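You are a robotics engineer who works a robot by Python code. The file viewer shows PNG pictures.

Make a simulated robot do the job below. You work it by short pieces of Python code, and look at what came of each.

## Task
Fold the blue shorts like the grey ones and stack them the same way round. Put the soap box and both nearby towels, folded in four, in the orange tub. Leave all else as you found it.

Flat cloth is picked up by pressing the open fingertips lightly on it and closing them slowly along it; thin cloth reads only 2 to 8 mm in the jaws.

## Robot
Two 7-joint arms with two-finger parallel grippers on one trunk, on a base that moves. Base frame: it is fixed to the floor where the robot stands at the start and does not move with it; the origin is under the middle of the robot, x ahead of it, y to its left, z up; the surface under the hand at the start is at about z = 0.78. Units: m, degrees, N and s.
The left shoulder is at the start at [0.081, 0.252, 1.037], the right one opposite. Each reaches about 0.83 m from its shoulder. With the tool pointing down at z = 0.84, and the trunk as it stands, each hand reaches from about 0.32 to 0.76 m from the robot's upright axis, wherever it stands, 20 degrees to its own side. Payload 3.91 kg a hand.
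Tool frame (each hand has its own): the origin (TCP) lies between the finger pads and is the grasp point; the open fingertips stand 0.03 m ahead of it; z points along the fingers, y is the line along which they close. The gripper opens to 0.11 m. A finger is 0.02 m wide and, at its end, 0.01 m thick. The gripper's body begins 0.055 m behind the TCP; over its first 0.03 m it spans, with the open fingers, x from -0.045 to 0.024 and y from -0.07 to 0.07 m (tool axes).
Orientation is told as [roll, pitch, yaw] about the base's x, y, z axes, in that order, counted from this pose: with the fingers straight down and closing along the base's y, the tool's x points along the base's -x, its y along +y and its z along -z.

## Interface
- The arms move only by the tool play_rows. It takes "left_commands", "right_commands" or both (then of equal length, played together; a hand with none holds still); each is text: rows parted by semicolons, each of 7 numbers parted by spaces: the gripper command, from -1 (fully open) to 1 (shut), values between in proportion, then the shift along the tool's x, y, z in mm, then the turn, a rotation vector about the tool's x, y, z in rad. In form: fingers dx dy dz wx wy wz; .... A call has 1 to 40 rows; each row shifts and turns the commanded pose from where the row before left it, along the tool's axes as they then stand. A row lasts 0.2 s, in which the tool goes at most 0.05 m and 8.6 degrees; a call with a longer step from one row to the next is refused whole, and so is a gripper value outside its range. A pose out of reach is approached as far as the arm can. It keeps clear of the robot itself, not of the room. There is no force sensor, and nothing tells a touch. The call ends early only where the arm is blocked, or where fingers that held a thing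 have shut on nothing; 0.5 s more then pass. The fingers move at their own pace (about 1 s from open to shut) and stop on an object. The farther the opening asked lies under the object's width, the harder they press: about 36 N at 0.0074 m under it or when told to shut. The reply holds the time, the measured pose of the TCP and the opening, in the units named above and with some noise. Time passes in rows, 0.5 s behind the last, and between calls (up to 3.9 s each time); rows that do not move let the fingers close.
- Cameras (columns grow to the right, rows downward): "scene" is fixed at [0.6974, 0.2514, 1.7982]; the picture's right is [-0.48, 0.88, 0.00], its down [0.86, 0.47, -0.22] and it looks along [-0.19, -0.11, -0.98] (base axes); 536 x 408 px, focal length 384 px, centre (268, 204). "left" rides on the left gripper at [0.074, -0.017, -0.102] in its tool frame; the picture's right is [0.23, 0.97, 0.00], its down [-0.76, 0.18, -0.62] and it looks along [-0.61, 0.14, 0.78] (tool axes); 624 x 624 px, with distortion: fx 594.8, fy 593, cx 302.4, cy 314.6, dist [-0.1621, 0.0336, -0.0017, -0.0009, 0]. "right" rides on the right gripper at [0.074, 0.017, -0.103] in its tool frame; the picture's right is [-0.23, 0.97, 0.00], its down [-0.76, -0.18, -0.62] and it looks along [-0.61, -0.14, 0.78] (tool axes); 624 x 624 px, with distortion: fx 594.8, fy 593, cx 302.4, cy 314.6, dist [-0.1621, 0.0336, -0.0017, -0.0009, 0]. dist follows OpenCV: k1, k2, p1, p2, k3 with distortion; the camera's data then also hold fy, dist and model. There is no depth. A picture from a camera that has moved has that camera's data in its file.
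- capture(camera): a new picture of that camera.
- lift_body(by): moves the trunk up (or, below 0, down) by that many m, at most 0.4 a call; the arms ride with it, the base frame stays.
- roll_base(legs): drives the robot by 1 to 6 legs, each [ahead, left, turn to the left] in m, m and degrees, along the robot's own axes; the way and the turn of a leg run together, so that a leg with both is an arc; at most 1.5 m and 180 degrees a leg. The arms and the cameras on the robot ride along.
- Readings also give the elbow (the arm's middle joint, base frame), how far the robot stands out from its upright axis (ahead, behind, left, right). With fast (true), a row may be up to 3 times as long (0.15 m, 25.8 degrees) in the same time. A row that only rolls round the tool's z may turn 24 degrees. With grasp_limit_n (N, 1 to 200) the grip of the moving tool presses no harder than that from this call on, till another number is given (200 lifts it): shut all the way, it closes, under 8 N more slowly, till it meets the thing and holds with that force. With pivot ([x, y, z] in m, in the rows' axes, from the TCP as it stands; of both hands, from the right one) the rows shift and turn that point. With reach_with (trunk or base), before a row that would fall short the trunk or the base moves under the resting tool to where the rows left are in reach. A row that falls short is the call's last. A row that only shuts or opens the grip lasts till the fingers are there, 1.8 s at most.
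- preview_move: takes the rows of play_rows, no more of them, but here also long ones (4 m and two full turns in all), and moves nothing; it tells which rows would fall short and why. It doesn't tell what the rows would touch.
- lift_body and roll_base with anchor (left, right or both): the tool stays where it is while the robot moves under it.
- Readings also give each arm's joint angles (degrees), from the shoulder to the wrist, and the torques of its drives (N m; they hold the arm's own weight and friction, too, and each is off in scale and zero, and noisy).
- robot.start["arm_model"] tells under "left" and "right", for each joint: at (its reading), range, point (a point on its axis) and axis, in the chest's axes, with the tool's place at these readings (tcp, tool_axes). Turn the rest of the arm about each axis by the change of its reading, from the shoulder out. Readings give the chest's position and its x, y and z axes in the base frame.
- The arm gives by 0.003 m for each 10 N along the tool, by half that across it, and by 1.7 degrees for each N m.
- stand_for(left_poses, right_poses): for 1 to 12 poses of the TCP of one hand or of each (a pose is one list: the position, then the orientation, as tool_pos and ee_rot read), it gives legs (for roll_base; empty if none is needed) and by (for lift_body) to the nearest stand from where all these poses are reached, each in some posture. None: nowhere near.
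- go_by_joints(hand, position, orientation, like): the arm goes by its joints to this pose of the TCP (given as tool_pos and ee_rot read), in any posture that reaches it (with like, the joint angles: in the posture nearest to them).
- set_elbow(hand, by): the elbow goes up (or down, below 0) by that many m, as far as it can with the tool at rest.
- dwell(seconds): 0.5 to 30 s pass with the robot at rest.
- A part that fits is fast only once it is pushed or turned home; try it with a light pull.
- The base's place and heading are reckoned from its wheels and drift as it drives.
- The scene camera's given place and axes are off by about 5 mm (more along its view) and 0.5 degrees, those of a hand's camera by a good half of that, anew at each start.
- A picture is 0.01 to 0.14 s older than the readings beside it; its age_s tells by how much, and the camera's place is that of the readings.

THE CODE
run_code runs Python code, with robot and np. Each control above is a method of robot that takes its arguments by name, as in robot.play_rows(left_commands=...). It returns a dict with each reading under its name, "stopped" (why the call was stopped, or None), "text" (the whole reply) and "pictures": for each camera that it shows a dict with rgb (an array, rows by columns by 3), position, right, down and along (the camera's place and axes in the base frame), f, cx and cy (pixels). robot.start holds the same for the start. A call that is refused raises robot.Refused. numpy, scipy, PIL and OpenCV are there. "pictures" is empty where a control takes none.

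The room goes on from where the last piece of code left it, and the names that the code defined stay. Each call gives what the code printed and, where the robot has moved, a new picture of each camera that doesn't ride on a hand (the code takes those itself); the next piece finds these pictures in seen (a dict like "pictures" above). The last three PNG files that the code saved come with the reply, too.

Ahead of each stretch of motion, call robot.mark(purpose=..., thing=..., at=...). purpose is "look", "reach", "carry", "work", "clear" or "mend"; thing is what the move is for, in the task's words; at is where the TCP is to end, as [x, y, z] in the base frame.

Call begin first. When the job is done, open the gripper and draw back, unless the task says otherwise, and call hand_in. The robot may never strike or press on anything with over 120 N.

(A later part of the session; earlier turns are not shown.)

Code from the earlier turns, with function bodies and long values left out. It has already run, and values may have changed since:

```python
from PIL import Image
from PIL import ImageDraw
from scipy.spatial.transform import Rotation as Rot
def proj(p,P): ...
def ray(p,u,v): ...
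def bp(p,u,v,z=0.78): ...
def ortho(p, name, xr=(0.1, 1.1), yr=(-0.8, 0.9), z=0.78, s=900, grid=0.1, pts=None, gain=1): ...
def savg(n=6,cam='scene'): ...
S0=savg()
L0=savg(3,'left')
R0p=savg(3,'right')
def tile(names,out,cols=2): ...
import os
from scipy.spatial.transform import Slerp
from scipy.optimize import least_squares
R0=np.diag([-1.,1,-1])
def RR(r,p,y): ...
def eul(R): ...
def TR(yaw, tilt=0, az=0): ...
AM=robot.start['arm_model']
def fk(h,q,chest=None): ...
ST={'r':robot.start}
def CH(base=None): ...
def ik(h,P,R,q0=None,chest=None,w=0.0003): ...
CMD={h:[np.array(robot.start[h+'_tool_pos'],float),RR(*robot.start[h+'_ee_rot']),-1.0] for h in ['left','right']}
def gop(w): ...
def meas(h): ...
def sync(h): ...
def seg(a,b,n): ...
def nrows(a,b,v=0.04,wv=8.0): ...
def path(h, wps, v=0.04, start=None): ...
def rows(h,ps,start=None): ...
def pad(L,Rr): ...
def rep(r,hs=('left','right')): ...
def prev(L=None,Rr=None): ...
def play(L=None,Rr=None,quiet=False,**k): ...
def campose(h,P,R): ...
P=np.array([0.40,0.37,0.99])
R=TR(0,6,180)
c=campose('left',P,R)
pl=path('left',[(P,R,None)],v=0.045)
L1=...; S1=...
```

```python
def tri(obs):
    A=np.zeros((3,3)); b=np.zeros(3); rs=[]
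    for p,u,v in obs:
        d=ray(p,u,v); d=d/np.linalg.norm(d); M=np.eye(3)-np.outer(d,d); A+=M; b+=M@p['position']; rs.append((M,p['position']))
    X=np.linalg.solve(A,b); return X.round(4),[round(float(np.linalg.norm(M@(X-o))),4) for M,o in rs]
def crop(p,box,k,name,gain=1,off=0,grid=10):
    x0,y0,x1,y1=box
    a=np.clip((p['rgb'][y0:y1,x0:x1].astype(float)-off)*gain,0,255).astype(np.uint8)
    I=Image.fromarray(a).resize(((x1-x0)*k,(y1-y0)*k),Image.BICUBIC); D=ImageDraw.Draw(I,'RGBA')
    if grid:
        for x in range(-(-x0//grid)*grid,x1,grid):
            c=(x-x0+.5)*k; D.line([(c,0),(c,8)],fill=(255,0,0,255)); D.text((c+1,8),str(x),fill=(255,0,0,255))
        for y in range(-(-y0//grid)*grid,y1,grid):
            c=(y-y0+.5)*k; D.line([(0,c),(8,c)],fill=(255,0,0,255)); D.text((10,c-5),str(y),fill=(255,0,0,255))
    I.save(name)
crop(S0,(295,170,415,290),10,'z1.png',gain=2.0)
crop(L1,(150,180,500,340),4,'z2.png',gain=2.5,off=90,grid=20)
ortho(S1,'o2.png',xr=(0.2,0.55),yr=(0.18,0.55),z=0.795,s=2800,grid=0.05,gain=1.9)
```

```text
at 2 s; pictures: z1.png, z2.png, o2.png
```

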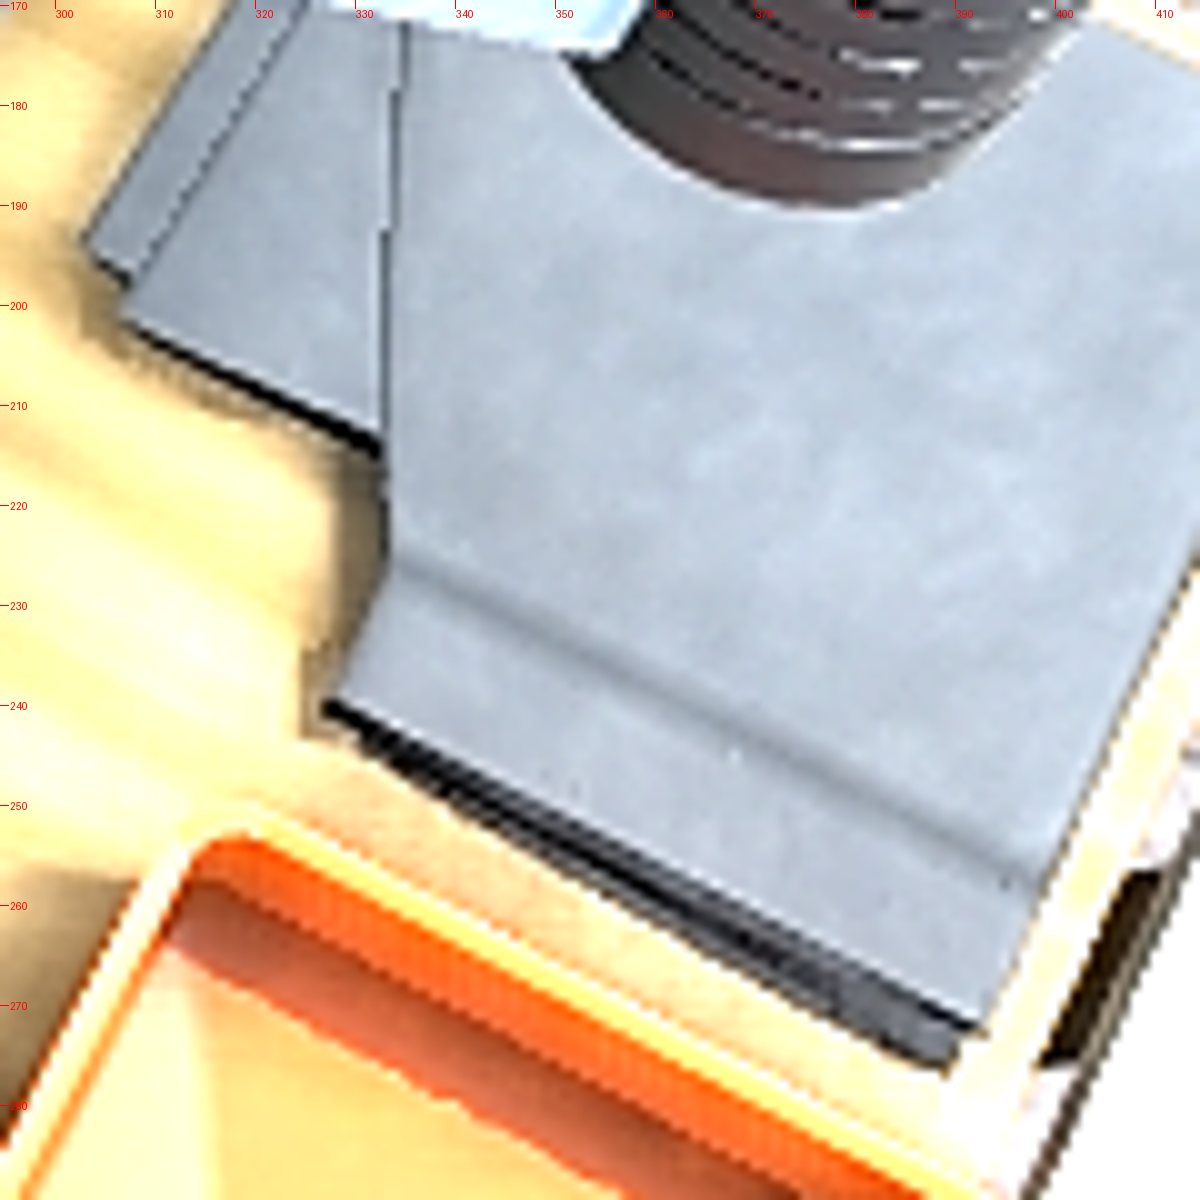

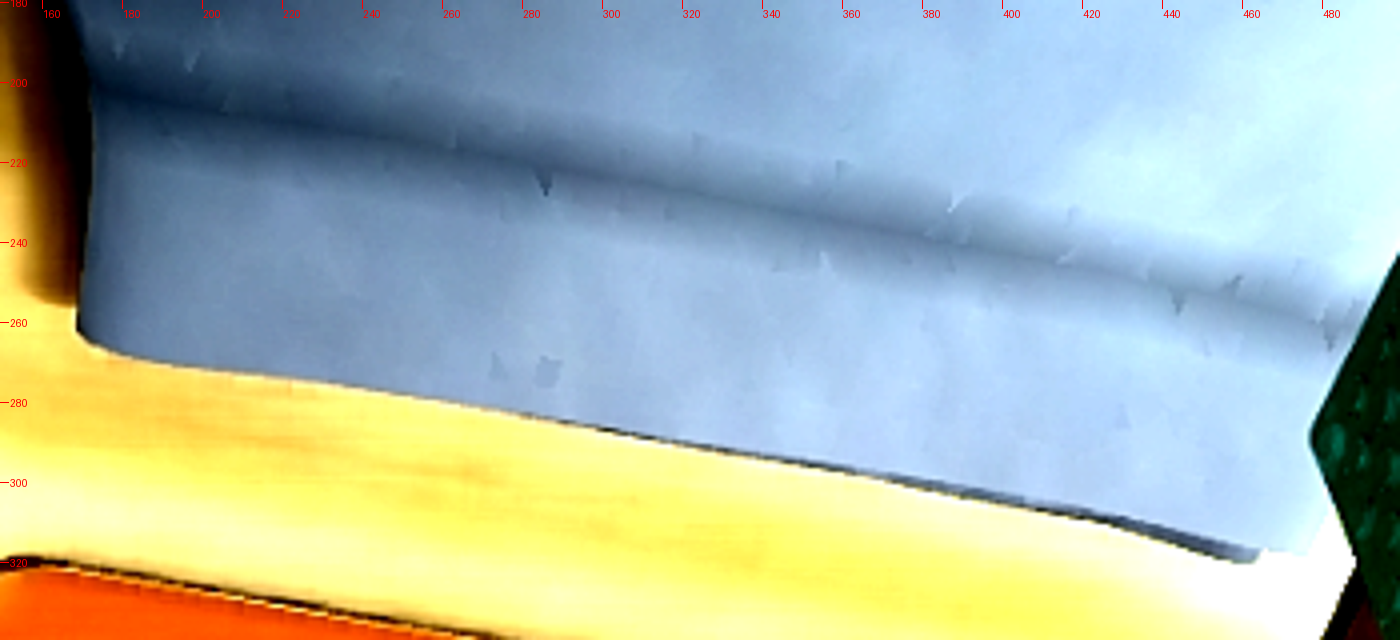

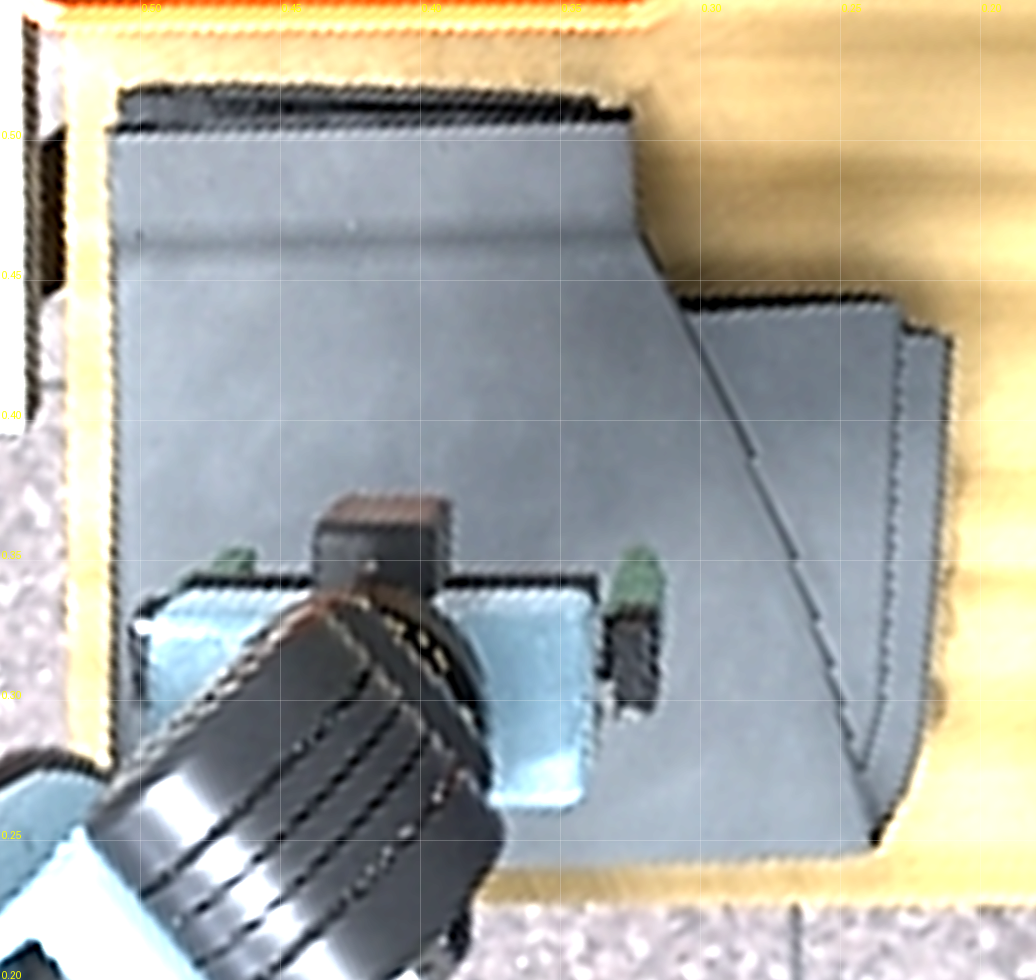

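```python
print('waist side corner',tri([(S0,326.8,238.8),(L1,168.5,263)]))
print('waist fold corner',tri([(S0,392.7,271.5),(L1,478,317)]))
print('hem corner',tri([(S0,306,200.5),(L1,3,118)]))
print('cross',tri([(S0,332.5,213.5),(L1,149,140)]))
ortho(S1,'o2.png',xr=(0.2,0.78),yr=(-0.5,0.2),z=0.785,s=2000,grid=0.05,gain=1.3)
# trunk model
for by in [0]:
    pass
def best(h,P,chest=None,yaws=(0,),tilts=(0,15,30,45),azs=range(0,360,45),q0=None):
    out=[]
    for yw in yaws:
        for t in tilts:
            for az in (azs if t else [0]):
                R=TR(yw,t,az); tcp=np.array(P)-0.03*R[:,2]
                q,e,a=ik(h,tcp,R,q0=q0,chest=chest)
                if e<0.002 and a<1: out.append((yw,t,az,q.round()))
    return out
for h,P in [('left',[0.26,0.15,0.785]),('left',[0.26,-0.3,0.79]),('left',[0.26,-0.45,0.79]),('right',[0.71,0.04,0.785]),('left',[0.71,0.04,0.785]),('right',[0.26,0.15,0.785]),('left',[0.71,-0.2,0.79])]:
    o=best(h,P,q0=robot.start[h+'_joint angles']); print(h,P,[(a,b,c) for a,b,c,d in o])
```

```text
waist side corner (array([0.5071, 0.3221, 0.7979]), [0.0004, 0.0004])
waist fold corner (array([0.5018, 0.5087, 0.8009]), [0.0005, 0.0005])
hem corner (array([0.4412, 0.2267, 0.7969]), [0.0009, 0.0009])
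cross (array([0.4388, 0.3043, 0.7963]), [0.0014, 0.0014])
left [0.26, 0.15, 0.785] [(0, 30, 90), (0, 30, 135), (0, 30, 180), (0, 45, 90), (0, 45, 135), (0, 45, 180), (0, 45, 225)]
left [0.26, -0.3, 0.79] [(0, 45, 225), (0, 45, 270)]
left [0.26, -0.45, 0.79] []
right [0.71, 0.04, 0.785] []
left [0.71, 0.04, 0.785] [(0, 15, 0), (0, 15, 45), (0, 15, 315), (0, 30, 0), (0, 30, 45), (0, 30, 270), (0, 30, 315), (0, 45, 0), (0, 45, 45), (0, 45, 270), (0, 45, 315)]
right [0.26, 0.15, 0.785] []
left [0.71, -0.2, 0.79] [(0, 45, 315)]
at 2 s; pictures: o2.png
```

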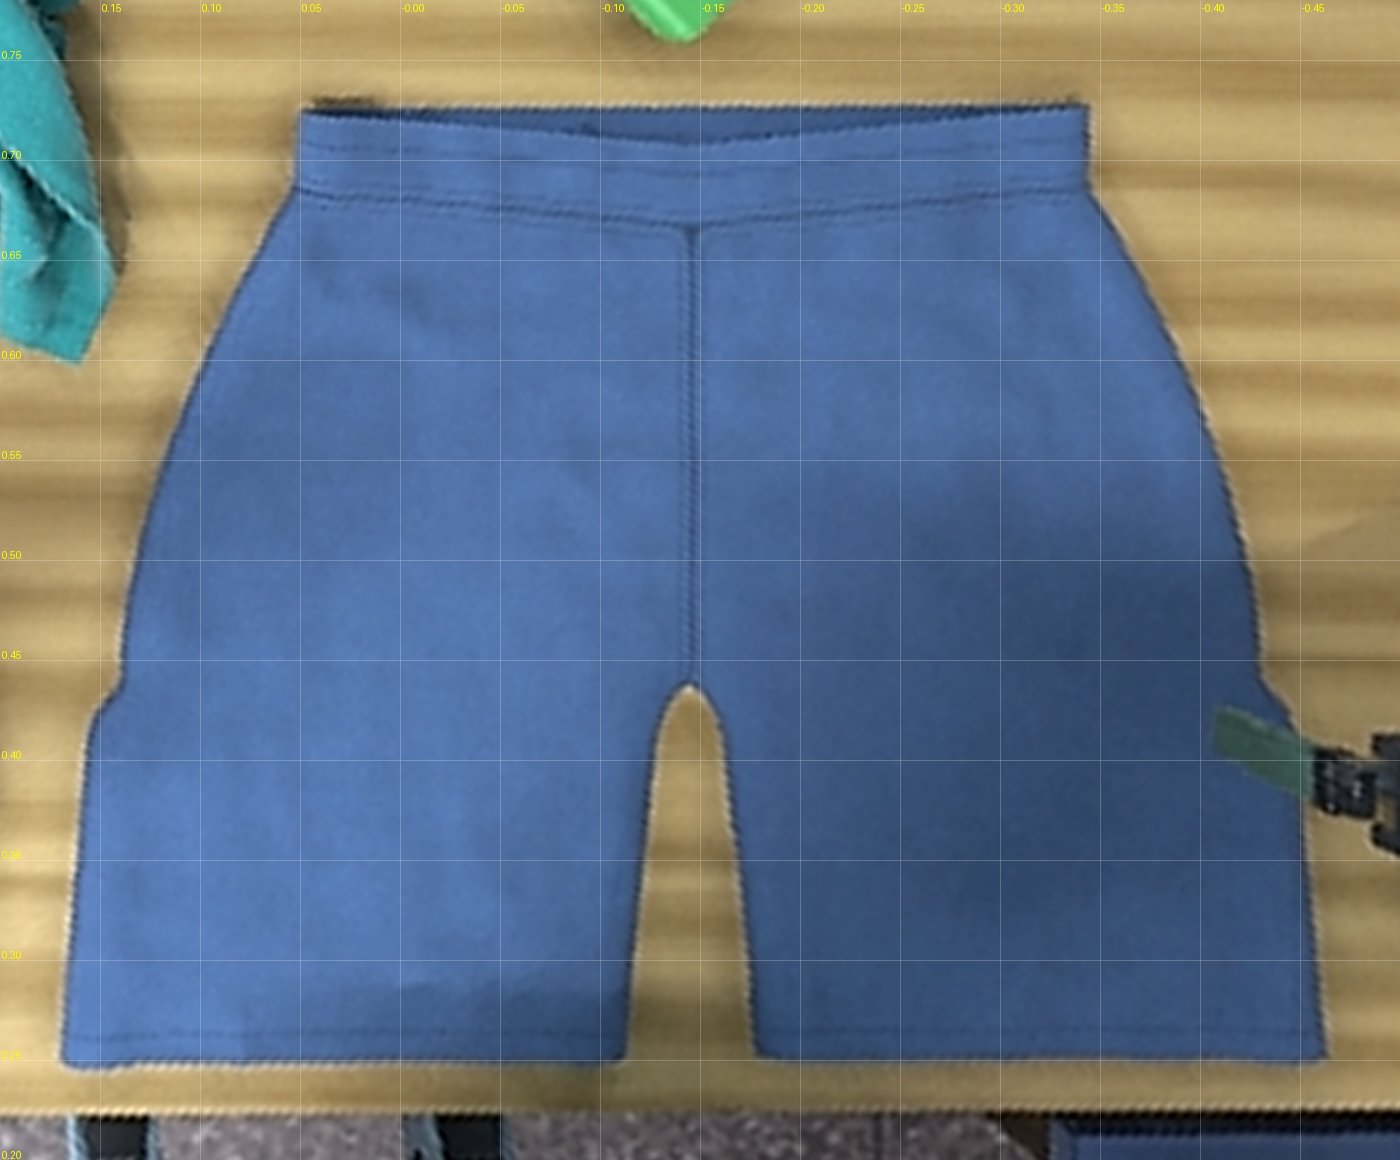

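```python
def tcp(tip,R): return np.array(tip,float)-0.03*R[:,2]
def mirror_seeds(h):
    s=[robot.start['left_joint angles'],robot.start['right_joint angles'],ST['r'][h+'_joint angles']]
    return s
rng=np.random.default_rng(0)
def iks(h,P,R,chest=None,n=8):
    lo,hi=np.array(AM[h]['range']).T; out=[]
    for q0 in [ST['r'][h+'_joint angles']]+[rng.uniform(lo,hi) for _ in range(n)]:
        q,e,a=ik(h,P,R,q0=q0,chest=chest)
        if e<0.002 and a<1:
            pts=fk(h,q,chest)[2]; out.append((q.round(),pts[3].round(2),np.minimum(q-lo,hi-q).min().round()))
    return out
for name,h,tip,R,base in [('B','right',[0.27,0.14,0.78],TR(0,35,180),None),('B2','right',[0.27,0.14,0.78],TR(-20,35,160),None),('B3','right',[0.27,0.14,0.78],TR(0,30,180),(0,0.1,0)),
   ('A','left',[0.705,0.02,0.78],TR(0,30,0),None),
   ("A'",'left',[0.705,-0.31,0.80],TR(-10,35,-10),(0.08,-0.02,-28)),("B'",'right',[0.27,-0.43,0.80],TR(0,20,90),(0.08,-0.02,-28))]:
    print(name)
    for o in iks(h,tcp(tip,R),R,CH(base)): print('   ',*o)
print([robot.capture(camera='left').keys()])
```

```text
B
    [102. -10. -83.  86. -77.  96. -83.] [ 0.38 -0.17  0.92] 13.0
    [119. -10. -98.  86. -59.  80. -89.] [ 0.4  -0.17  1.  ] 13.0
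B2
    [ 92.  -5. -73.  96.  91. -95. 118.] [ 0.37 -0.2   0.87] 18.0
    [  86.   -7.  -68.   96.   86. -102.  118.] [ 0.35 -0.19  0.84] 13.0
B3
    [  88.    3.  -68.  108.   91. -112.  104.] [ 0.36 -0.14  0.85] 3.0
    [  88.    3.  -68.  108.   91. -112.  104.] [ 0.36 -0.14  0.85] 3.0
    [ 98.   6. -77. 108. -82. 101. -77.] [ 0.38 -0.16  0.9 ] 14.0
A
    [ 122.    7.  -99.   67. -116.   67. -113.] [0.41 0.27 1.02] 30.0
    [100.   4. -62.  67.  34. -84.  52.] [0.39 0.25 0.92] 27.0
    [102.   5. -65.  67.  36. -83.  53.] [0.4  0.25 0.93] 28.0
    [ 86. -11. -29.  67.   2. -91.  30.] [0.35 0.17 0.86] 12.0
A'
    [ 124.    7. -100.   72. -123.   78.  -90.] [0.57 0.02 1.03] 30.0
    [112.   7. -82.  72.  43. -88.  82.] [0.56 0.02 0.97] 27.0
    [113.   7. -84.  72.  44. -87.  83.] [0.56 0.02 0.98] 28.0
    [ 93.  -1. -51.  72.  12. -98.  62.] [ 0.52 -0.    0.88] 17.0
    [117.   7. -89.  72.  48. -84.  86.] [0.57 0.02 1.  ] 30.0
    [ 130.    5. -110.   72. -114.   72.  -86.] [0.56 0.01 1.06] 28.0
    [  80.  -20.  -19.   72.  157.   95. -142.] [ 0.43 -0.06  0.84] 3.0
B'
    [ -9. 115.  28. 130. 115. -58.  16.] [ 0.   -0.6   1.13] 14.0
    [  61.   60.  -22.  130.  -86.  105. -153.] [-0.01 -0.58  0.89] 10.0
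    [ 133.   76. -106.  130.  -74.   75. -158.] [-0.02 -0.61  1.05] 14.0
    [  3. 144.   2. 130. -31.  34. 166.] [ 0.09 -0.53  1.25] 3.0
    [ 153.   73. -128.  130.  109.  -69.   20.] [-0.01 -0.61  1.08] 14.0
    [  3. 144.   2. 130. -31.  34. 166.] [ 0.09 -0.53  1.25] 3.0
    [  58.   55.  -16.  130.  -89.  110. -152.] [ 0.   -0.57  0.87] 5.0
    [  3. 142.   3. 130. -34.  35. 169.] [ 0.08 -0.54  1.25] 3.0
[dict_keys(['stopped', 'text', 'taken', 'pictures'])]
at 2 s; pictures: none, as the robot has not moved
```

```python
def armpts(h,q,chest=None):
    P,T,pts=fk(h,q,chest)
    chain=[pts[1],pts[3],pts[5],P-0.07*T[:,2]]
    o=np.concatenate([np.linspace(chain[i],chain[i+1],8) for i in range(3)])
    return o
def clear2(ql,qr,chest=None):
    a=armpts('left',ql,chest); b=armpts('right',qr,chest)
    return np.linalg.norm(a[:,None]-b[None],axis=2).min()
def marg(h,q):
    lo,hi=np.array(AM[h]['range']).T; return np.minimum(q-lo,hi-q).min()
for base in [(0,0,0),(0.04,0,0),(0.04,0.06,0),(0,0.1,-15),(0.03,0.1,-15),(0,0.16,-25),(0.04,0.16,-25),(0.02,0.2,-28)]:
  ch=CH(base)
  for RA,RB in [(TR(0,25,0),TR(-10,30,170)),(TR(0,15,0),TR(-20,25,160))]:
    ql,e1,a1=ik('left',tcp([0.705,0.02,0.78],RA),RA,q0=[140,10,-105,75,-95,70,-110],chest=ch)
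    qr,e2,a2=ik('right',tcp([0.27,0.14,0.78],RB),RB,q0=[115,-5,-95,90,115,-80,95],chest=ch)
    print(base,round(e1+e2,3),'clear',clear2(ql,qr,ch).round(3),ql.round(),qr.round(),fk('right',qr,ch)[2][3].round(2),fk('left',ql,ch)[2][3].round(2))
```

```text
(0, 0, 0) 0.0 clear 0.126 [ 128.    4. -110.   61.  -99.   62. -117.] [118.  -6. -96.  94. 112. -76. 106.] [ 0.41 -0.19  1.  ] [0.41 0.25 1.05]
(0, 0, 0) 0.0 clear 0.125 [ 125.   -1. -105.   45.  -90.   70. -132.] [120.  -5. -97. 100. 107. -71. 121.] [ 0.41 -0.19  1.01] [0.41 0.21 1.04]
(0.04, 0, 0) 0.0 clear 0.159 [ 131.    8. -111.   74. -103.   63. -107.] [117.  -8. -96. 100. 110. -73. 113.] [ 0.44 -0.18  1.  ] [0.45 0.27 1.07]
(0.04, 0, 0) 0.0 clear 0.159 [ 128.    5. -107.   63.  -91.   69. -121.] [120.  -6. -97. 106. 104. -68. 128.] [ 0.45 -0.19  1.01] [0.45 0.25 1.05]
(0.04, 0.06, 0) 0.0 clear 0.157 [ 129.   -2. -110.   64. -101.   64. -108.] [118.   3. -97. 111. 109. -72. 114.] [ 0.45 -0.18  1.  ] [0.45 0.27 1.06]
(0.04, 0.06, 0) 0.0 clear 0.169 [ 126.   -6. -106.   51.  -91.   71. -122.] [119.   4. -97. 117. 102. -69. 129.] [ 0.45 -0.18  1.01] [0.45 0.25 1.04]
(0, 0.1, -15) 0.0 clear 0.172 [ 130.   13. -112.   69. -102.   65. -103.] [118.  -6. -96.  97. 113. -82.  96.] [ 0.34 -0.18  1.  ] [0.47 0.28 1.06]
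(0, 0.1, -15) 0.0 clear 0.188 [ 128.   10. -108.   57.  -91.   71. -116.] [120.  -4. -97. 104. 108. -76. 109.] [ 0.34 -0.2   1.01] [0.47 0.27 1.05]
(0.03, 0.1, -15) 0.0 clear 0.191 [ 132.   15. -113.   78. -104.   67.  -96.] [117.  -6. -97. 103. 112. -79. 101.] [ 0.37 -0.19  1.  ] [0.5  0.29 1.07]
(0.03, 0.1, -15) 0.0 clear 0.205 [ 130.   13. -109.   68.  -92.   71. -109.] [120.  -4. -97. 109. 107. -74. 114.] [ 0.37 -0.2   1.01] [0.5  0.28 1.06]
(0, 0.16, -25) 0.0 clear 0.192 [ 131.   20. -114.   73. -103.   67.  -96.] [118.  -8. -96.  96. 114. -86.  87.] [ 0.29 -0.17  1.  ] [0.51 0.3  1.07]
(0, 0.16, -25) 0.0 clear 0.217 [ 129.   18. -110.   63.  -92.   71. -109.] [120.  -5. -97. 102. 110. -80.  99.] [ 0.29 -0.19  1.01] [0.51 0.29 1.06]
(0.04, 0.16, -25) 0.0 clear 0.213 [ 133.   21. -114.   83. -105.   69.  -88.] [118.  -6. -97. 105. 113. -83.  93.] [ 0.33 -0.18  1.  ] [0.55 0.31 1.08]
(0.04, 0.16, -25) 0.0 clear 0.234 [ 131.   21. -111.   75.  -93.   71. -100.] [120.  -3. -97. 111. 108. -77. 106.] [ 0.33 -0.2   1.01] [0.55 0.3  1.07]
(0.02, 0.2, -28) 0.0 clear 0.206 [ 132.   19. -114.   74. -103.   69.  -91.] [118.  -3. -97. 102. 113. -87.  86.] [ 0.29 -0.17  1.  ] [0.53 0.3  1.07]
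(0.02, 0.2, -28) 0.0 clear 0.24 [ 130.   18. -110.   65.  -92.   72. -103.] [120.  -0. -97. 108. 109. -80.  98.] [ 0.28 -0.19  1.01] [0.53 0.3  1.06]
at 2 s; pictures: none, as the robot has not moved
```

```python
def leg_to(x,y,h):
    bx,by,bh=ST['r']['robot x, y, heading']; th=np.radians(h-bh)
    d=Rot.from_euler('z',-np.radians(bh)-th/2).apply([x-bx,y-by,0])/np.sinc(th/2/np.pi)
    return [round(float(d[0]),4),round(float(d[1]),4),round(float(h-bh),2)]
def roll(x,y,h,**k):
    r=robot.roll_base(legs=[leg_to(x,y,h)],**k); ST['r']=r; sync('left'); sync('right')
    if r['stopped']: print(r['text'])
    rep(r); return r
def gbj(h,P,R,like=None):
    kw={} if like is None else {'like':[float(v) for v in like]}
    r=robot.go_by_joints(hand=h,position=[float(v) for v in P],orientation=[float(v) for v in eul(R)],**kw); ST['r']=r
    CMD[h][0]=np.array(P,float); CMD[h][1]=R
    if r['stopped']: print(r['text'])
    rep(r,[h]); return r
RB=TR(-5,28,175); RA=TR(0,20,0)
PBh=tcp([0.275,0.135,0.87],RB)
robot.mark(purpose='reach',thing='blue shorts',at=PBh.tolist())
roll(0.03,0.08,-15)
print(ik('right',PBh,RB,q0=[120,-4,-97,105,110,-78,105]))
S2=savg(); ortho(S2,'o.png',xr=(-0.2,1.0),s=850)
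```

```text
t 4.2 stopped None base [0.0295, 0.0739, -14.9] chest [0.0914, 0.0635, 1.0481]
  left [0.51, 0.3352, 0.9897] [0.0, 5.9, -14.7] open 0.1101 err mm [0. 0. 0.] 
     q [143.7, 73.2, -86.8, 117.2, -69.5, 111.0, -131.7] tau [9.22, -3.99, 7.32, -2.78, 0.01, 0.16, -0.03] elb [0.3639, 0.5719, 1.081]
  right [0.3456, -0.425, 0.9186] [0.1, 0.2, -14.7] open 0.1101 err mm [0. 0. 0.] 
     q [10.4, 115.2, 22.0, 115.2, 110.0, -77.5, 32.7] tau [8.74, 11.31, 8.88, -3.41, 0.05, -0.09, -0.03] elb [0.05, -0.4929, 1.165]
(array([125.65581597, -10.02677914, -86.75639235, 100.07901598,
       119.88865384, -87.37203699, 100.35427066]), np.float64(3.573923336783093e-07), np.float64(0.00013964836750862876))
at 4 s; pictures: scene, o.png
```

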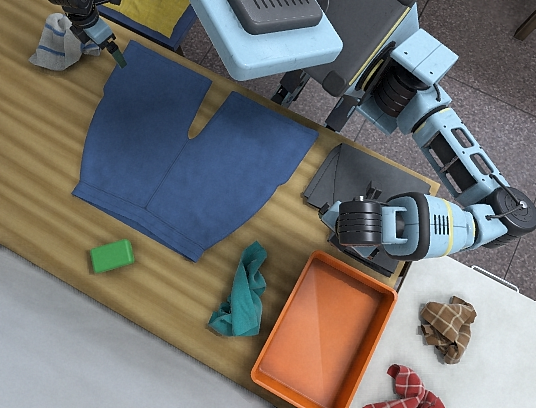

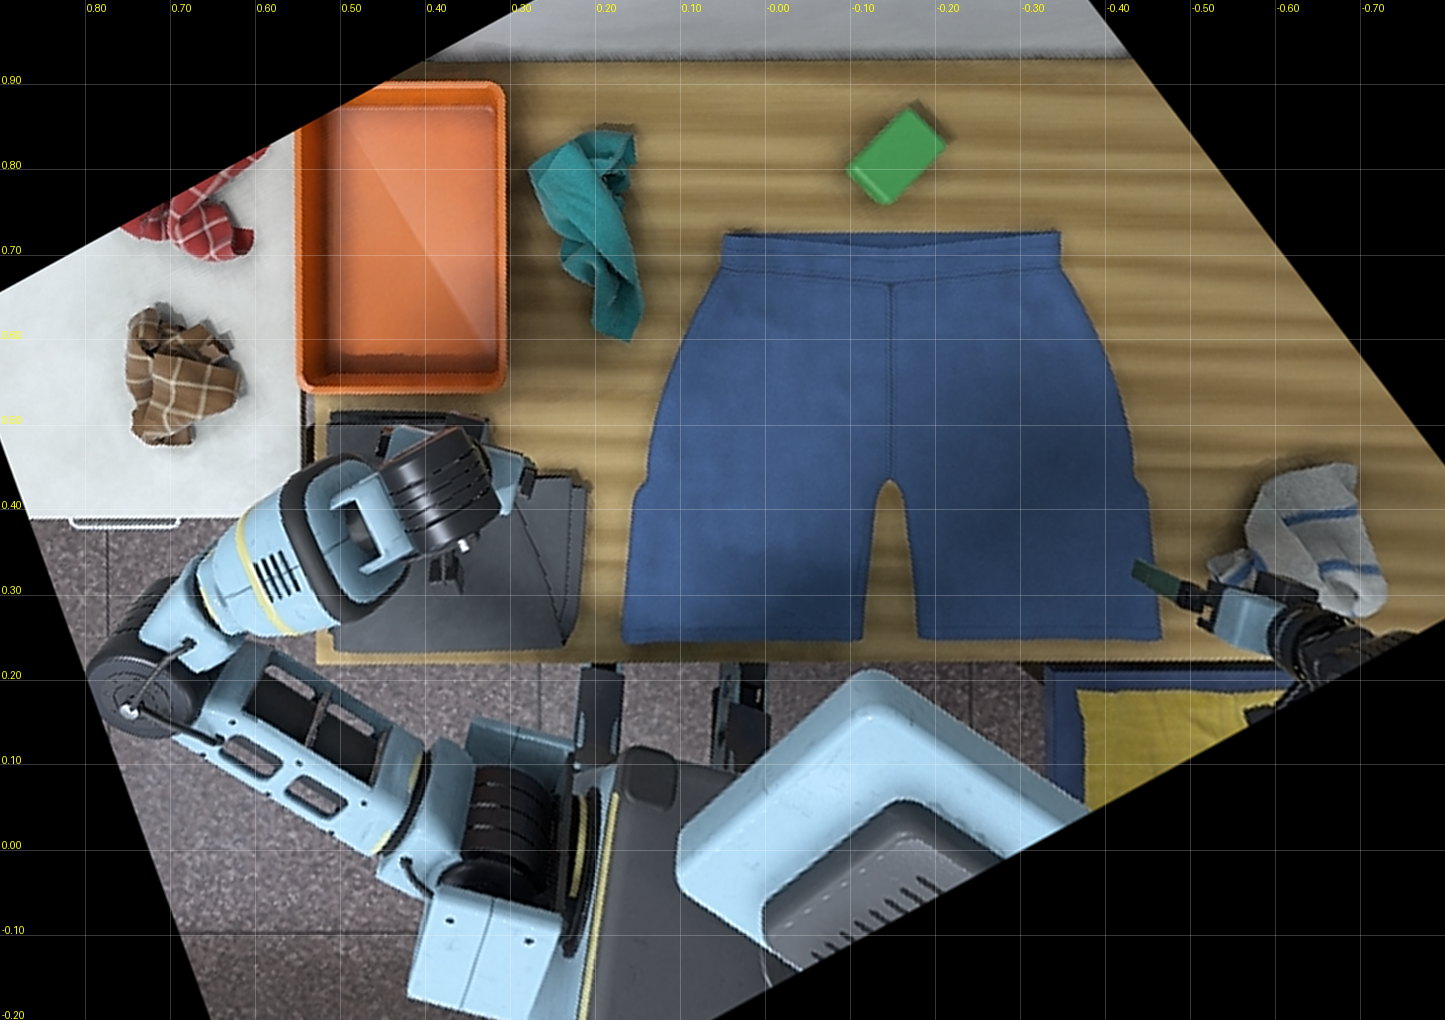

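```python
q1,_,_=ik('right',PBh,RB,q0=[120,-4,-97,105,110,-78,105]); q0=np.array(ST['r']['right_joint angles'])
for s in np.linspace(0,1,9):
    P,T,pts=fk('right',q0+(q1-q0)*s); print(round(s,2),P.round(2),'elb',pts[3].round(2),'wr',pts[5].round(2),eul(T).round())
prev(Rr=path('right',[([0.38,-0.15,0.93],TR(-10,15,175),None),(PBh,RB,gop(0.04))]))
```

```text
0.0 [ 0.35 -0.43  0.92] elb [ 0.05 -0.49  1.17] wr [ 0.35 -0.43  1.11] [  0.   0. -15.]
0.12 [ 0.32 -0.44  0.89] elb [-0.   -0.51  1.09] wr [ 0.3  -0.49  1.07] [ 14.   3. -33.]
0.25 [ 0.33 -0.41  0.85] elb [-0.01 -0.51  1.  ] wr [ 0.3  -0.5   1.01] [ 28.  13. -41.]
0.38 [ 0.37 -0.34  0.83] elb [ 0.03 -0.5   0.92] wr [ 0.34 -0.47  0.96] [ 40.  25. -38.]
0.5 [ 0.41 -0.23  0.84] elb [ 0.12 -0.47  0.87] wr [ 0.41 -0.39  0.94] [ 48.  34. -27.]
0.62 [ 0.42 -0.11  0.88] elb [ 0.21 -0.42  0.87] wr [ 0.46 -0.27  0.97] [ 51.  38. -12.]
0.75 [0.4  0.   0.91] elb [ 0.3  -0.35  0.91] wr [ 0.48 -0.13  1.02] [43. 39. -2.]
0.88 [0.35 0.09 0.92] elb [ 0.36 -0.27  0.97] wr [0.45 0.01 1.06] [24. 37. -1.]
1.0 [0.29 0.13 0.9 ] elb [ 0.38 -0.18  1.05] wr [0.38 0.13 1.06] [ 0. 28. -5.]
right hand would fall short: row 8, 9, 10, 11, 12, 13, 14, 15 (row 8: joint 2 at its end (1 is at the shoulder); short by 0.02 m and 1.0 degrees; another posture of the arm reaches the last pose; with reach_with the robot looks for a place from which the rows are in reach)
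at 4 s; pictures: scene
```

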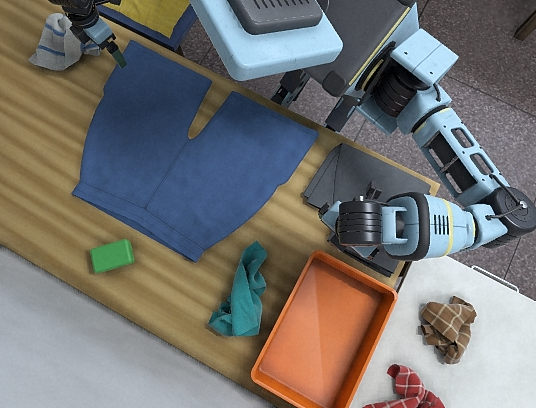

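```python
P1=np.array([0.39,-0.38,0.99]); R1=TR(-10,10,175)
qa,_,_=ik('right',P1,R1)
PBh=tcp([0.275,0.135,0.89],RB)
q1,e,_=ik('right',PBh,RB,q0=[122,-4,-100,105,110,-78,105]); print(qa.round(),q1.round(),e)
lowest=min(fk('right',qa+(q1-qa)*s)[0][2] for s in np.linspace(0,1,21)); print(lowest)
pl=path('right',[(P1,R1,gop(0.04),4)])
if 'every row' in prev(Rr=pl) and lowest>0.865:
    robot.mark(purpose='reach',thing='blue shorts',at=PBh.tolist())
    play(Rr=pl)
    gbj('right',PBh,RB,like=q1)
    R2=savg(3,'right'); Image.fromarray(R2['rgb']).save('r.png')
    ortho(R2,'o2.png',xr=(0.15,0.45),yr=(0.0,0.3),z=0.784,s=2500,grid=0.05)
```

```text
[  2. 132.  34. 102. 127. -87.  27.] [128. -10. -85. 100. 123. -88. 100.] 4.1492760778082496e-07
0.862647548082228
every row is in reach
at 4 s; pictures: scene
```

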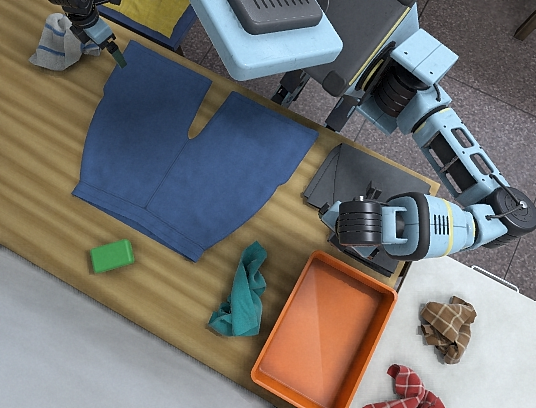

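```python
qc=np.array(ST['r']['right_joint angles'])
for nm,qs in [('cur',qc),('raised',qa)]:
  for P,R,seed in [([0.42,-0.2,0.96],TR(-10,15,175),[140,40,-105,120,110,-85,100]),([0.40,-0.1,0.96],TR(-10,20,175),[140,25,-105,115,110,-85,100]),([0.42,-0.28,0.96],TR(-10,10,175),[140,50,-105,120,110,-85,100]),(PBh,RB,[138,-8,-105,105,125,-78,105])]:
    q,e,_=ik('right',np.array(P),R,q0=seed)
    F=[fk('right',qs+(q-qs)*s) for s in np.linspace(0,1,21)]
    print(nm,P,q.round(),'tcp low',round(min(f[0][2] for f in F),3),'elbow low',round(min(f[2][3][2] for f in F),3))
```

```text
cur [0.42, -0.2, 0.96] [ 143.   38.  -96.  105.  119. -100.   63.] tcp low 0.871 elbow low 0.974
cur [0.4, -0.1, 0.96] [141.  25. -93. 104. 125. -97.  75.] tcp low 0.871 elbow low 0.95
cur [0.42, -0.28, 0.96] [ 145.   49.  -98.  105.  113. -100.   53.] tcp low 0.875 elbow low 0.995
cur [0.28903055 0.13377249 0.91648843] [137. -10. -92. 100. 131. -80.  95.] tcp low 0.854 elbow low 0.886
raised [0.42, -0.2, 0.96] [ 143.   38.  -96.  105.  119. -100.   63.] tcp low 0.899 elbow low 0.987
raised [0.4, -0.1, 0.96] [141.  25. -93. 104. 125. -97.  75.] tcp low 0.901 elbow low 0.963
raised [0.42, -0.28, 0.96] [ 145.   49.  -98.  105.  113. -100.   53.] tcp low 0.9 elbow low 1.007
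raised [0.28903055 0.13377249 0.91648843] [137. -10. -92. 100. 131. -80.  95.] tcp low 0.883 elbow low 0.897
at 4 s; pictures: none, as the robot has not moved
```

```python
PBh=tcp([0.275,0.135,0.85],RB)
robot.mark(purpose='reach',thing='blue shorts',at=PBh.tolist())
gbj('right',[0.40,-0.1,0.96],TR(-10,20,175),like=[141,25,-93,104,125,-97,75])
pl=path('right',[(PBh,RB,gop(0.042))],v=0.04)
if 'every row' in prev(Rr=pl):
    play(Rr=pl)
R2=savg(3,'right'); Image.fromarray(R2['rgb']).save('r.png')
ortho(R2,'o2.png',xr=(0.15,0.45),yr=(0.0,0.3),z=0.784,s=2500,grid=0.05)
PAh=tcp([0.703,0.022,0.85],RA)
prev(L=path('left',[([0.62,0.15,0.96],TR(-5,10,0),gop(0.07)),(PAh,RA,gop(0.042))]))
```

```text
Traceback (most recent call last):
  File "code14", line 4, in <module>
    gbj('right',[0.40,-0.1,0.96],TR(-10,20,175),like=[141,25,-93,104,125,-97,75])
    ~~~^^^^^^^^^^^^^^^^^^^^^^^^^^^^^^^^^^^^^^^^^^^^^^^^^^^^^^^^^^^^^^^^^^^^^^^^^^
  File "code10", line 12, in gbj
    r=robot.go_by_joints(hand=h,position=[float(v) for v in P],orientation=[float(v) for v in eul(R)],**kw); ST['r']=r
Refused: it found no way there; nothing moved
at 4 s; pictures: scene
```

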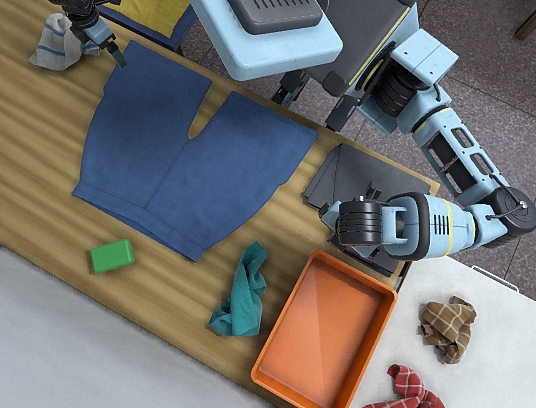

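```python
done=False
for P,R,seed in [([0.40,-0.1,1.0],TR(-10,10,175),[143,25,-100,110,115,-85,90]),([0.42,-0.2,0.99],TR(-10,5,175),[145,40,-102,110,110,-85,80]),([0.42,-0.28,0.98],TR(-10,5,175),[145,50,-102,110,110,-85,70]),([0.42,-0.35,0.97],TR(-10,0,175),[145,55,-102,110,110,-85,70])]:
    q,e,_=ik('right',np.array(P),R,q0=seed)
    F=[fk('right',qc+(q-qc)*s) for s in np.linspace(0,1,21)]
    print(P,q.round(),'tcp low',round(min(f[0][2] for f in F),3),'elbow low',round(min(f[2][3][2] for f in F),3))
    try:
        gbj('right',P,R,like=q); done=True; break
    except robot.Refused as ex: print(ex)
if done:
    pl=path('right',[(PBh,RB,gop(0.042))],v=0.04)
    prev(Rr=pl)
```

```text
[0.4, -0.1, 1.0] [148.  26. -92. 108. 123. -95.  77.] tcp low 0.892 elbow low 0.963
t 10.0 stopped None base [0.0296, 0.0742, -14.9] chest [0.0914, 0.0635, 1.0476]
  right [0.3999, -0.0999, 0.9998] [-0.9, 9.9, -10.1] open 0.1101 err mm [-0.1  0.1 -0.2] 
     q [145.5, 26.4, -88.6, 107.9, 121.6, -97.2, 78.8] tau [13.92, 0.07, 9.29, -3.56, 0.24, -0.16, -0.08] elb [0.291, -0.3748, 1.1531]
every row is in reach
at 10 s; pictures: scene
```

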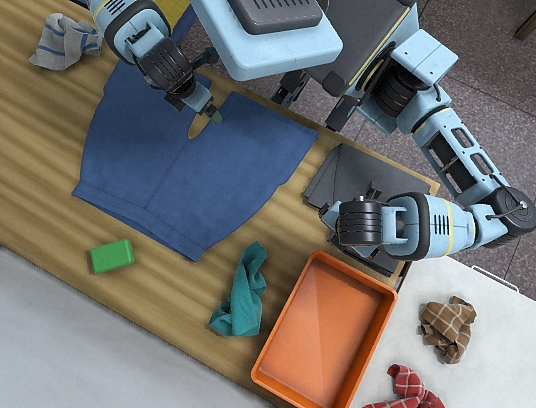

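```python
S3=savg()
PAh=tcp([0.703,0.022,0.84],RA); PBh=tcp([0.275,0.135,0.84],RB)
pl=path('left',[([0.62,0.15,0.96],TR(-5,10,0),gop(0.07),5),(PAh,RA,gop(0.042),5)])
pr=path('right',[([0.33,0.05,0.94],TR(-7,20,175),gop(0.07),5),(PBh,RB,gop(0.042),5)])
if 'every row' in prev(pl,pr):
    robot.mark(purpose='reach',thing='blue shorts',at=PAh.tolist())
    play(pl,pr)
    R2=savg(3,'right'); L2=savg(3,'left')
    Image.fromarray(np.hstack([L2['rgb'],R2['rgb']])).save('h.png')
    ortho(R2,'a.png',xr=(0.2,0.4),yr=(0.03,0.23),z=0.784,s=3000,grid=0.05)
    ortho(L2,'b.png',xr=(0.62,0.82),yr=(-0.08,0.12),z=0.784,s=3000,grid=0.05)
    tile(['b.png','a.png'],'t.png'); os.remove('a.png'); os.remove('b.png')
```

```text
every row is in reach
t 12.4 stopped None base [0.0296, 0.0742, -14.9] chest [0.0914, 0.0635, 1.0474]
  left [0.6932, 0.0221, 0.868] [0.1, -19.9, 0.2] open 0.0419 err mm [ 0.5  0.1 -0.2] 
     q [128.7, 20.2, -96.0, 77.8, -103.8, 81.2, -105.7] tau [18.17, -0.24, 7.44, -1.55, -0.43, -0.03, 0.02] elb [0.505, 0.304, 1.061]
  right [0.289, 0.1337, 0.8665] [0.1, 28.0, -5.0] open 0.0422 err mm [-0.  -0.1  0. ] 
     q [131.1, -10.3, -95.6, 100.4, 124.1, -78.1, 95.1] tau [12.23, 1.01, 9.54, -1.65, 0.39, 0.08, 0.01] elb [0.3749, -0.1801, 1.074]
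at 12 s; pictures: scene, h.png, t.png
```

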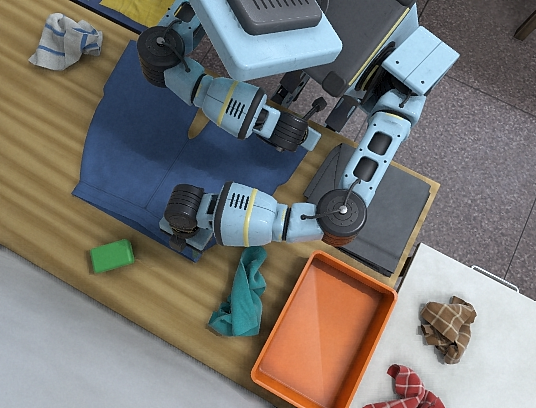

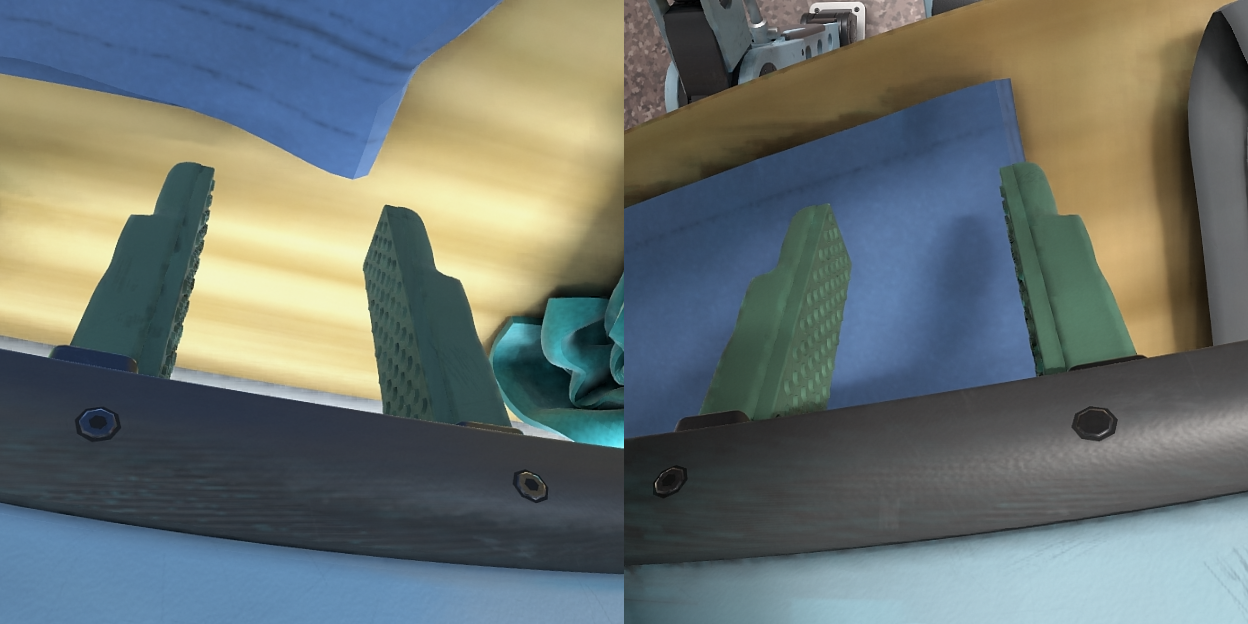

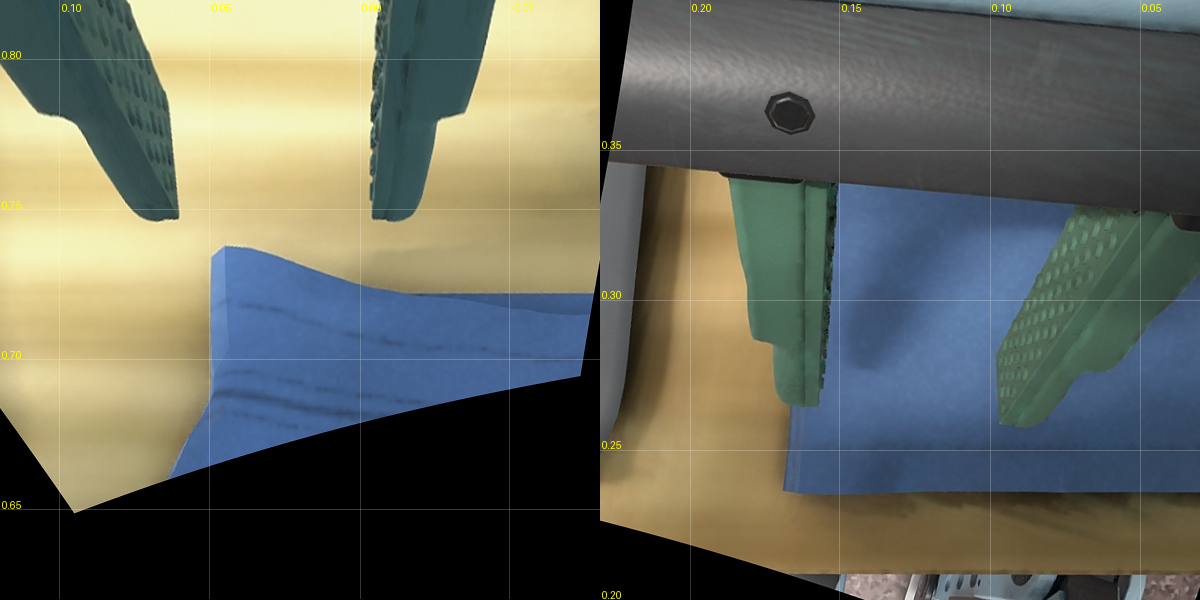

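```python
def lowtip(tipxy,z,R):
    # TCP such that the lowest edge of the fingertips is at height z
    return tcp([tipxy[0],tipxy[1],z+0.01*abs(R[2,0])],R)
def jac(h,q):
    P,T,pts=fk(h,q); J=[]
    for i in range(7):
        dq=np.zeros(7); dq[i]=0.01; P2,T2,_=fk(h,np.array(q)+dq)
        J.append(((P2+0.03*T2[:,2])-(P+0.03*T[:,2]))/np.radians(0.01))
    return np.array(J).T
def fz(h,r0,r1):
    q=np.array(r1[h+'_joint angles']); d=np.array(r1[h+'_joint torques'])-np.array(r0[h+'_joint torques'])
    j=jac(h,q)[2]; return round(float(-(j@d)/(j@j)),1)
A=[0.701,0.032]; B=[0.268,0.142]
robot.mark(purpose='reach',thing='blue shorts',at=lowtip(A,0.782,RA).tolist())
r0=play(path('left',[(lowtip(A,0.805,RA),RA,None,2),(lowtip(A,0.792,RA),RA,None,1)]),path('right',[(lowtip(B,0.805,RB),RB,None,2),(lowtip(B,0.792,RB),RB,None,1)]))
for z in [0.786,0.782]:
    r=play(path('left',[(lowtip(A,z,RA),RA,None,1)]),path('right',[(lowtip(B,z,RB),RB,None,1)]))
    print(z,'F',fz('left',r0,r),fz('right',r0,r))
def hands(name='h.png'):
    global LL,RRp
    LL=savg(2,'left'); RRp=savg(2,'right')
    Image.fromarray(np.hstack([LL['rgb'],RRp['rgb']])).save(name)
hands()
```

```text
t 13.4 stopped None base [0.0296, 0.0742, -14.9] chest [0.0913, 0.0636, 1.0481]
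  left [0.6908, 0.0325, 0.8235] [0.1, -20.0, 0.1] open 0.0419 err mm [ 0.1  0.5 -0.1] 
     q [124.9, 21.9, -97.9, 79.9, -107.2, 77.5, -103.8] tau [18.18, -1.24, 8.09, -1.8, -0.39, -0.02, -0.12] elb [0.506, 0.3141, 1.039]
  right [0.2823, 0.1411, 0.8231] [0.2, 28.0, -5.0] open 0.0422 err mm [ 0.3  0.3 -0.1] 
     q [127.6, -12.3, -100.6, 99.8, 120.4, -73.9, 94.8] tau [12.63, 0.47, 9.72, -1.1, 0.44, 0.01, -0.05] elb [0.3761, -0.17, 1.053]
t 14.0 stopped None base [0.0296, 0.0742, -14.9] chest [0.0914, 0.0636, 1.0481]
  left [0.6912, 0.0325, 0.8176] [0.1, -20.0, 0.1] open 0.0419 err mm [ 0.5  0.5 -0. ] 
     q [124.3, 21.7, -98.1, 79.6, -107.6, 77.0, -103.8] tau [18.19, -0.76, 8.16, -1.43, -0.39, -0.05, -0.05] elb [0.5063, 0.3128, 1.036]
  right [0.282, 0.1412, 0.8173] [0.2, 28.0, -5.1] open 0.0422 err mm [-0.   0.4  0.1] 
     q [127.0, -12.4, -101.2, 99.7, 119.8, -73.5, 94.6] tau [12.05, -0.01, 9.55, -1.37, 0.39, 0.04, -0.08] elb [0.3761, -0.169, 1.0499]
0.786 F -0.0 1.1
t 14.4 stopped None base [0.0296, 0.0742, -14.9] chest [0.0909, 0.0636, 1.0483]
  left [0.6908, 0.0322, 0.8153] [0.1, -20.1, 0.1] open 0.0419 err mm [0.1 0.2 1.7] 
     q [124.1, 21.7, -98.2, 79.6, -107.9, 76.7, -103.7] tau [16.4, -0.13, 6.89, -1.67, -0.2, -0.1, -0.09] elb [0.506, 0.3129, 1.035]
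  right [0.2819, 0.1412, 0.815] [0.1, 28.0, -5.1] open 0.0422 err mm [-0.1  0.4  1.8] 
     q [126.8, -12.4, -101.4, 99.5, 119.6, -73.4, 94.5] tau [11.5, -0.24, 8.19, -1.48, 0.08, 0.0, -0.13] elb [0.3759, -0.1689, 1.0479]
0.782 F 3.2 5.1
at 14 s; pictures: scene, h.png
```

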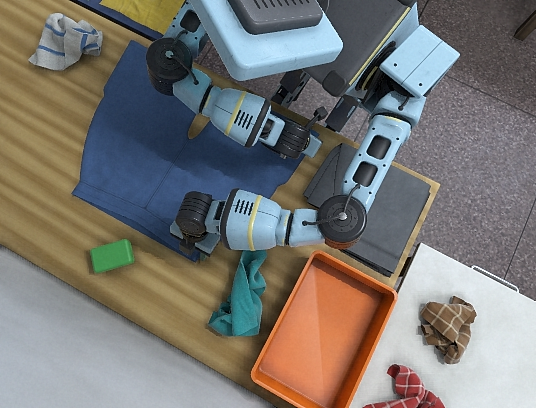

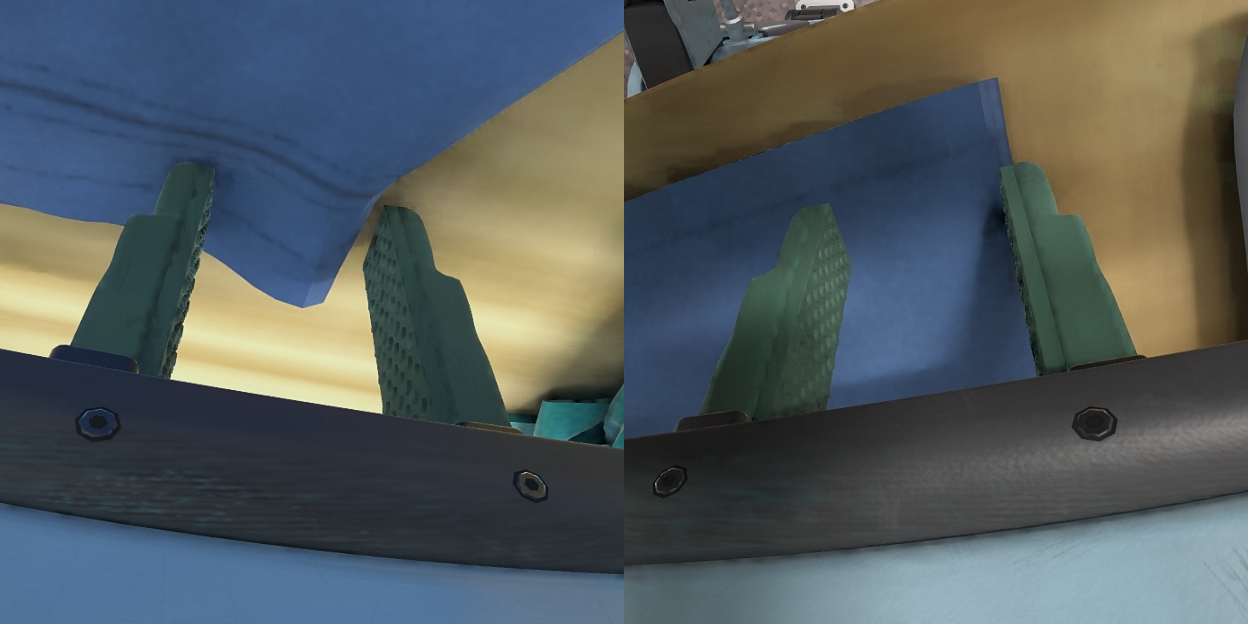

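```python
A2=[0.701,0.024]; B2=[0.268,0.136]
robot.mark(purpose='work',thing='blue shorts',at=lowtip(A2,0.782,RA).tolist())
r=play(path('left',[(lowtip(A2,0.782,RA),RA,1.0,8),(None,None,1.0,1)]),path('right',[(lowtip(B2,0.7815,RB),RB,1.0,8),(None,None,1.0,1)]))
hands()
```

```text
t 22.6 stopped None base [0.0296, 0.0742, -14.9] chest [0.0908, 0.0638, 1.0482]
  left [0.6897, 0.0248, 0.8155] [0.0, -20.0, -0.1] open 0.0058 err mm [-1.   0.8  1.9] 
     q [124.0, 20.6, -98.0, 78.6, -107.7, 76.8, -103.8] tau [17.27, -0.91, 7.52, -1.98, -0.16, -0.25, -0.11] elb [0.5062, 0.3071, 1.034]
  right [0.2821, 0.1348, 0.8149] [0.1, 28.2, -5.0] open 0.0038 err mm [0.1 0.  2.2] 
     q [126.7, -11.3, -101.4, 100.5, 119.5, -73.5, 94.3] tau [11.5, -0.01, 7.68, -0.75, 0.2, -0.19, -0.02] elb [0.3769, -0.1749, 1.0481]
at 23 s; pictures: scene, h.png
```

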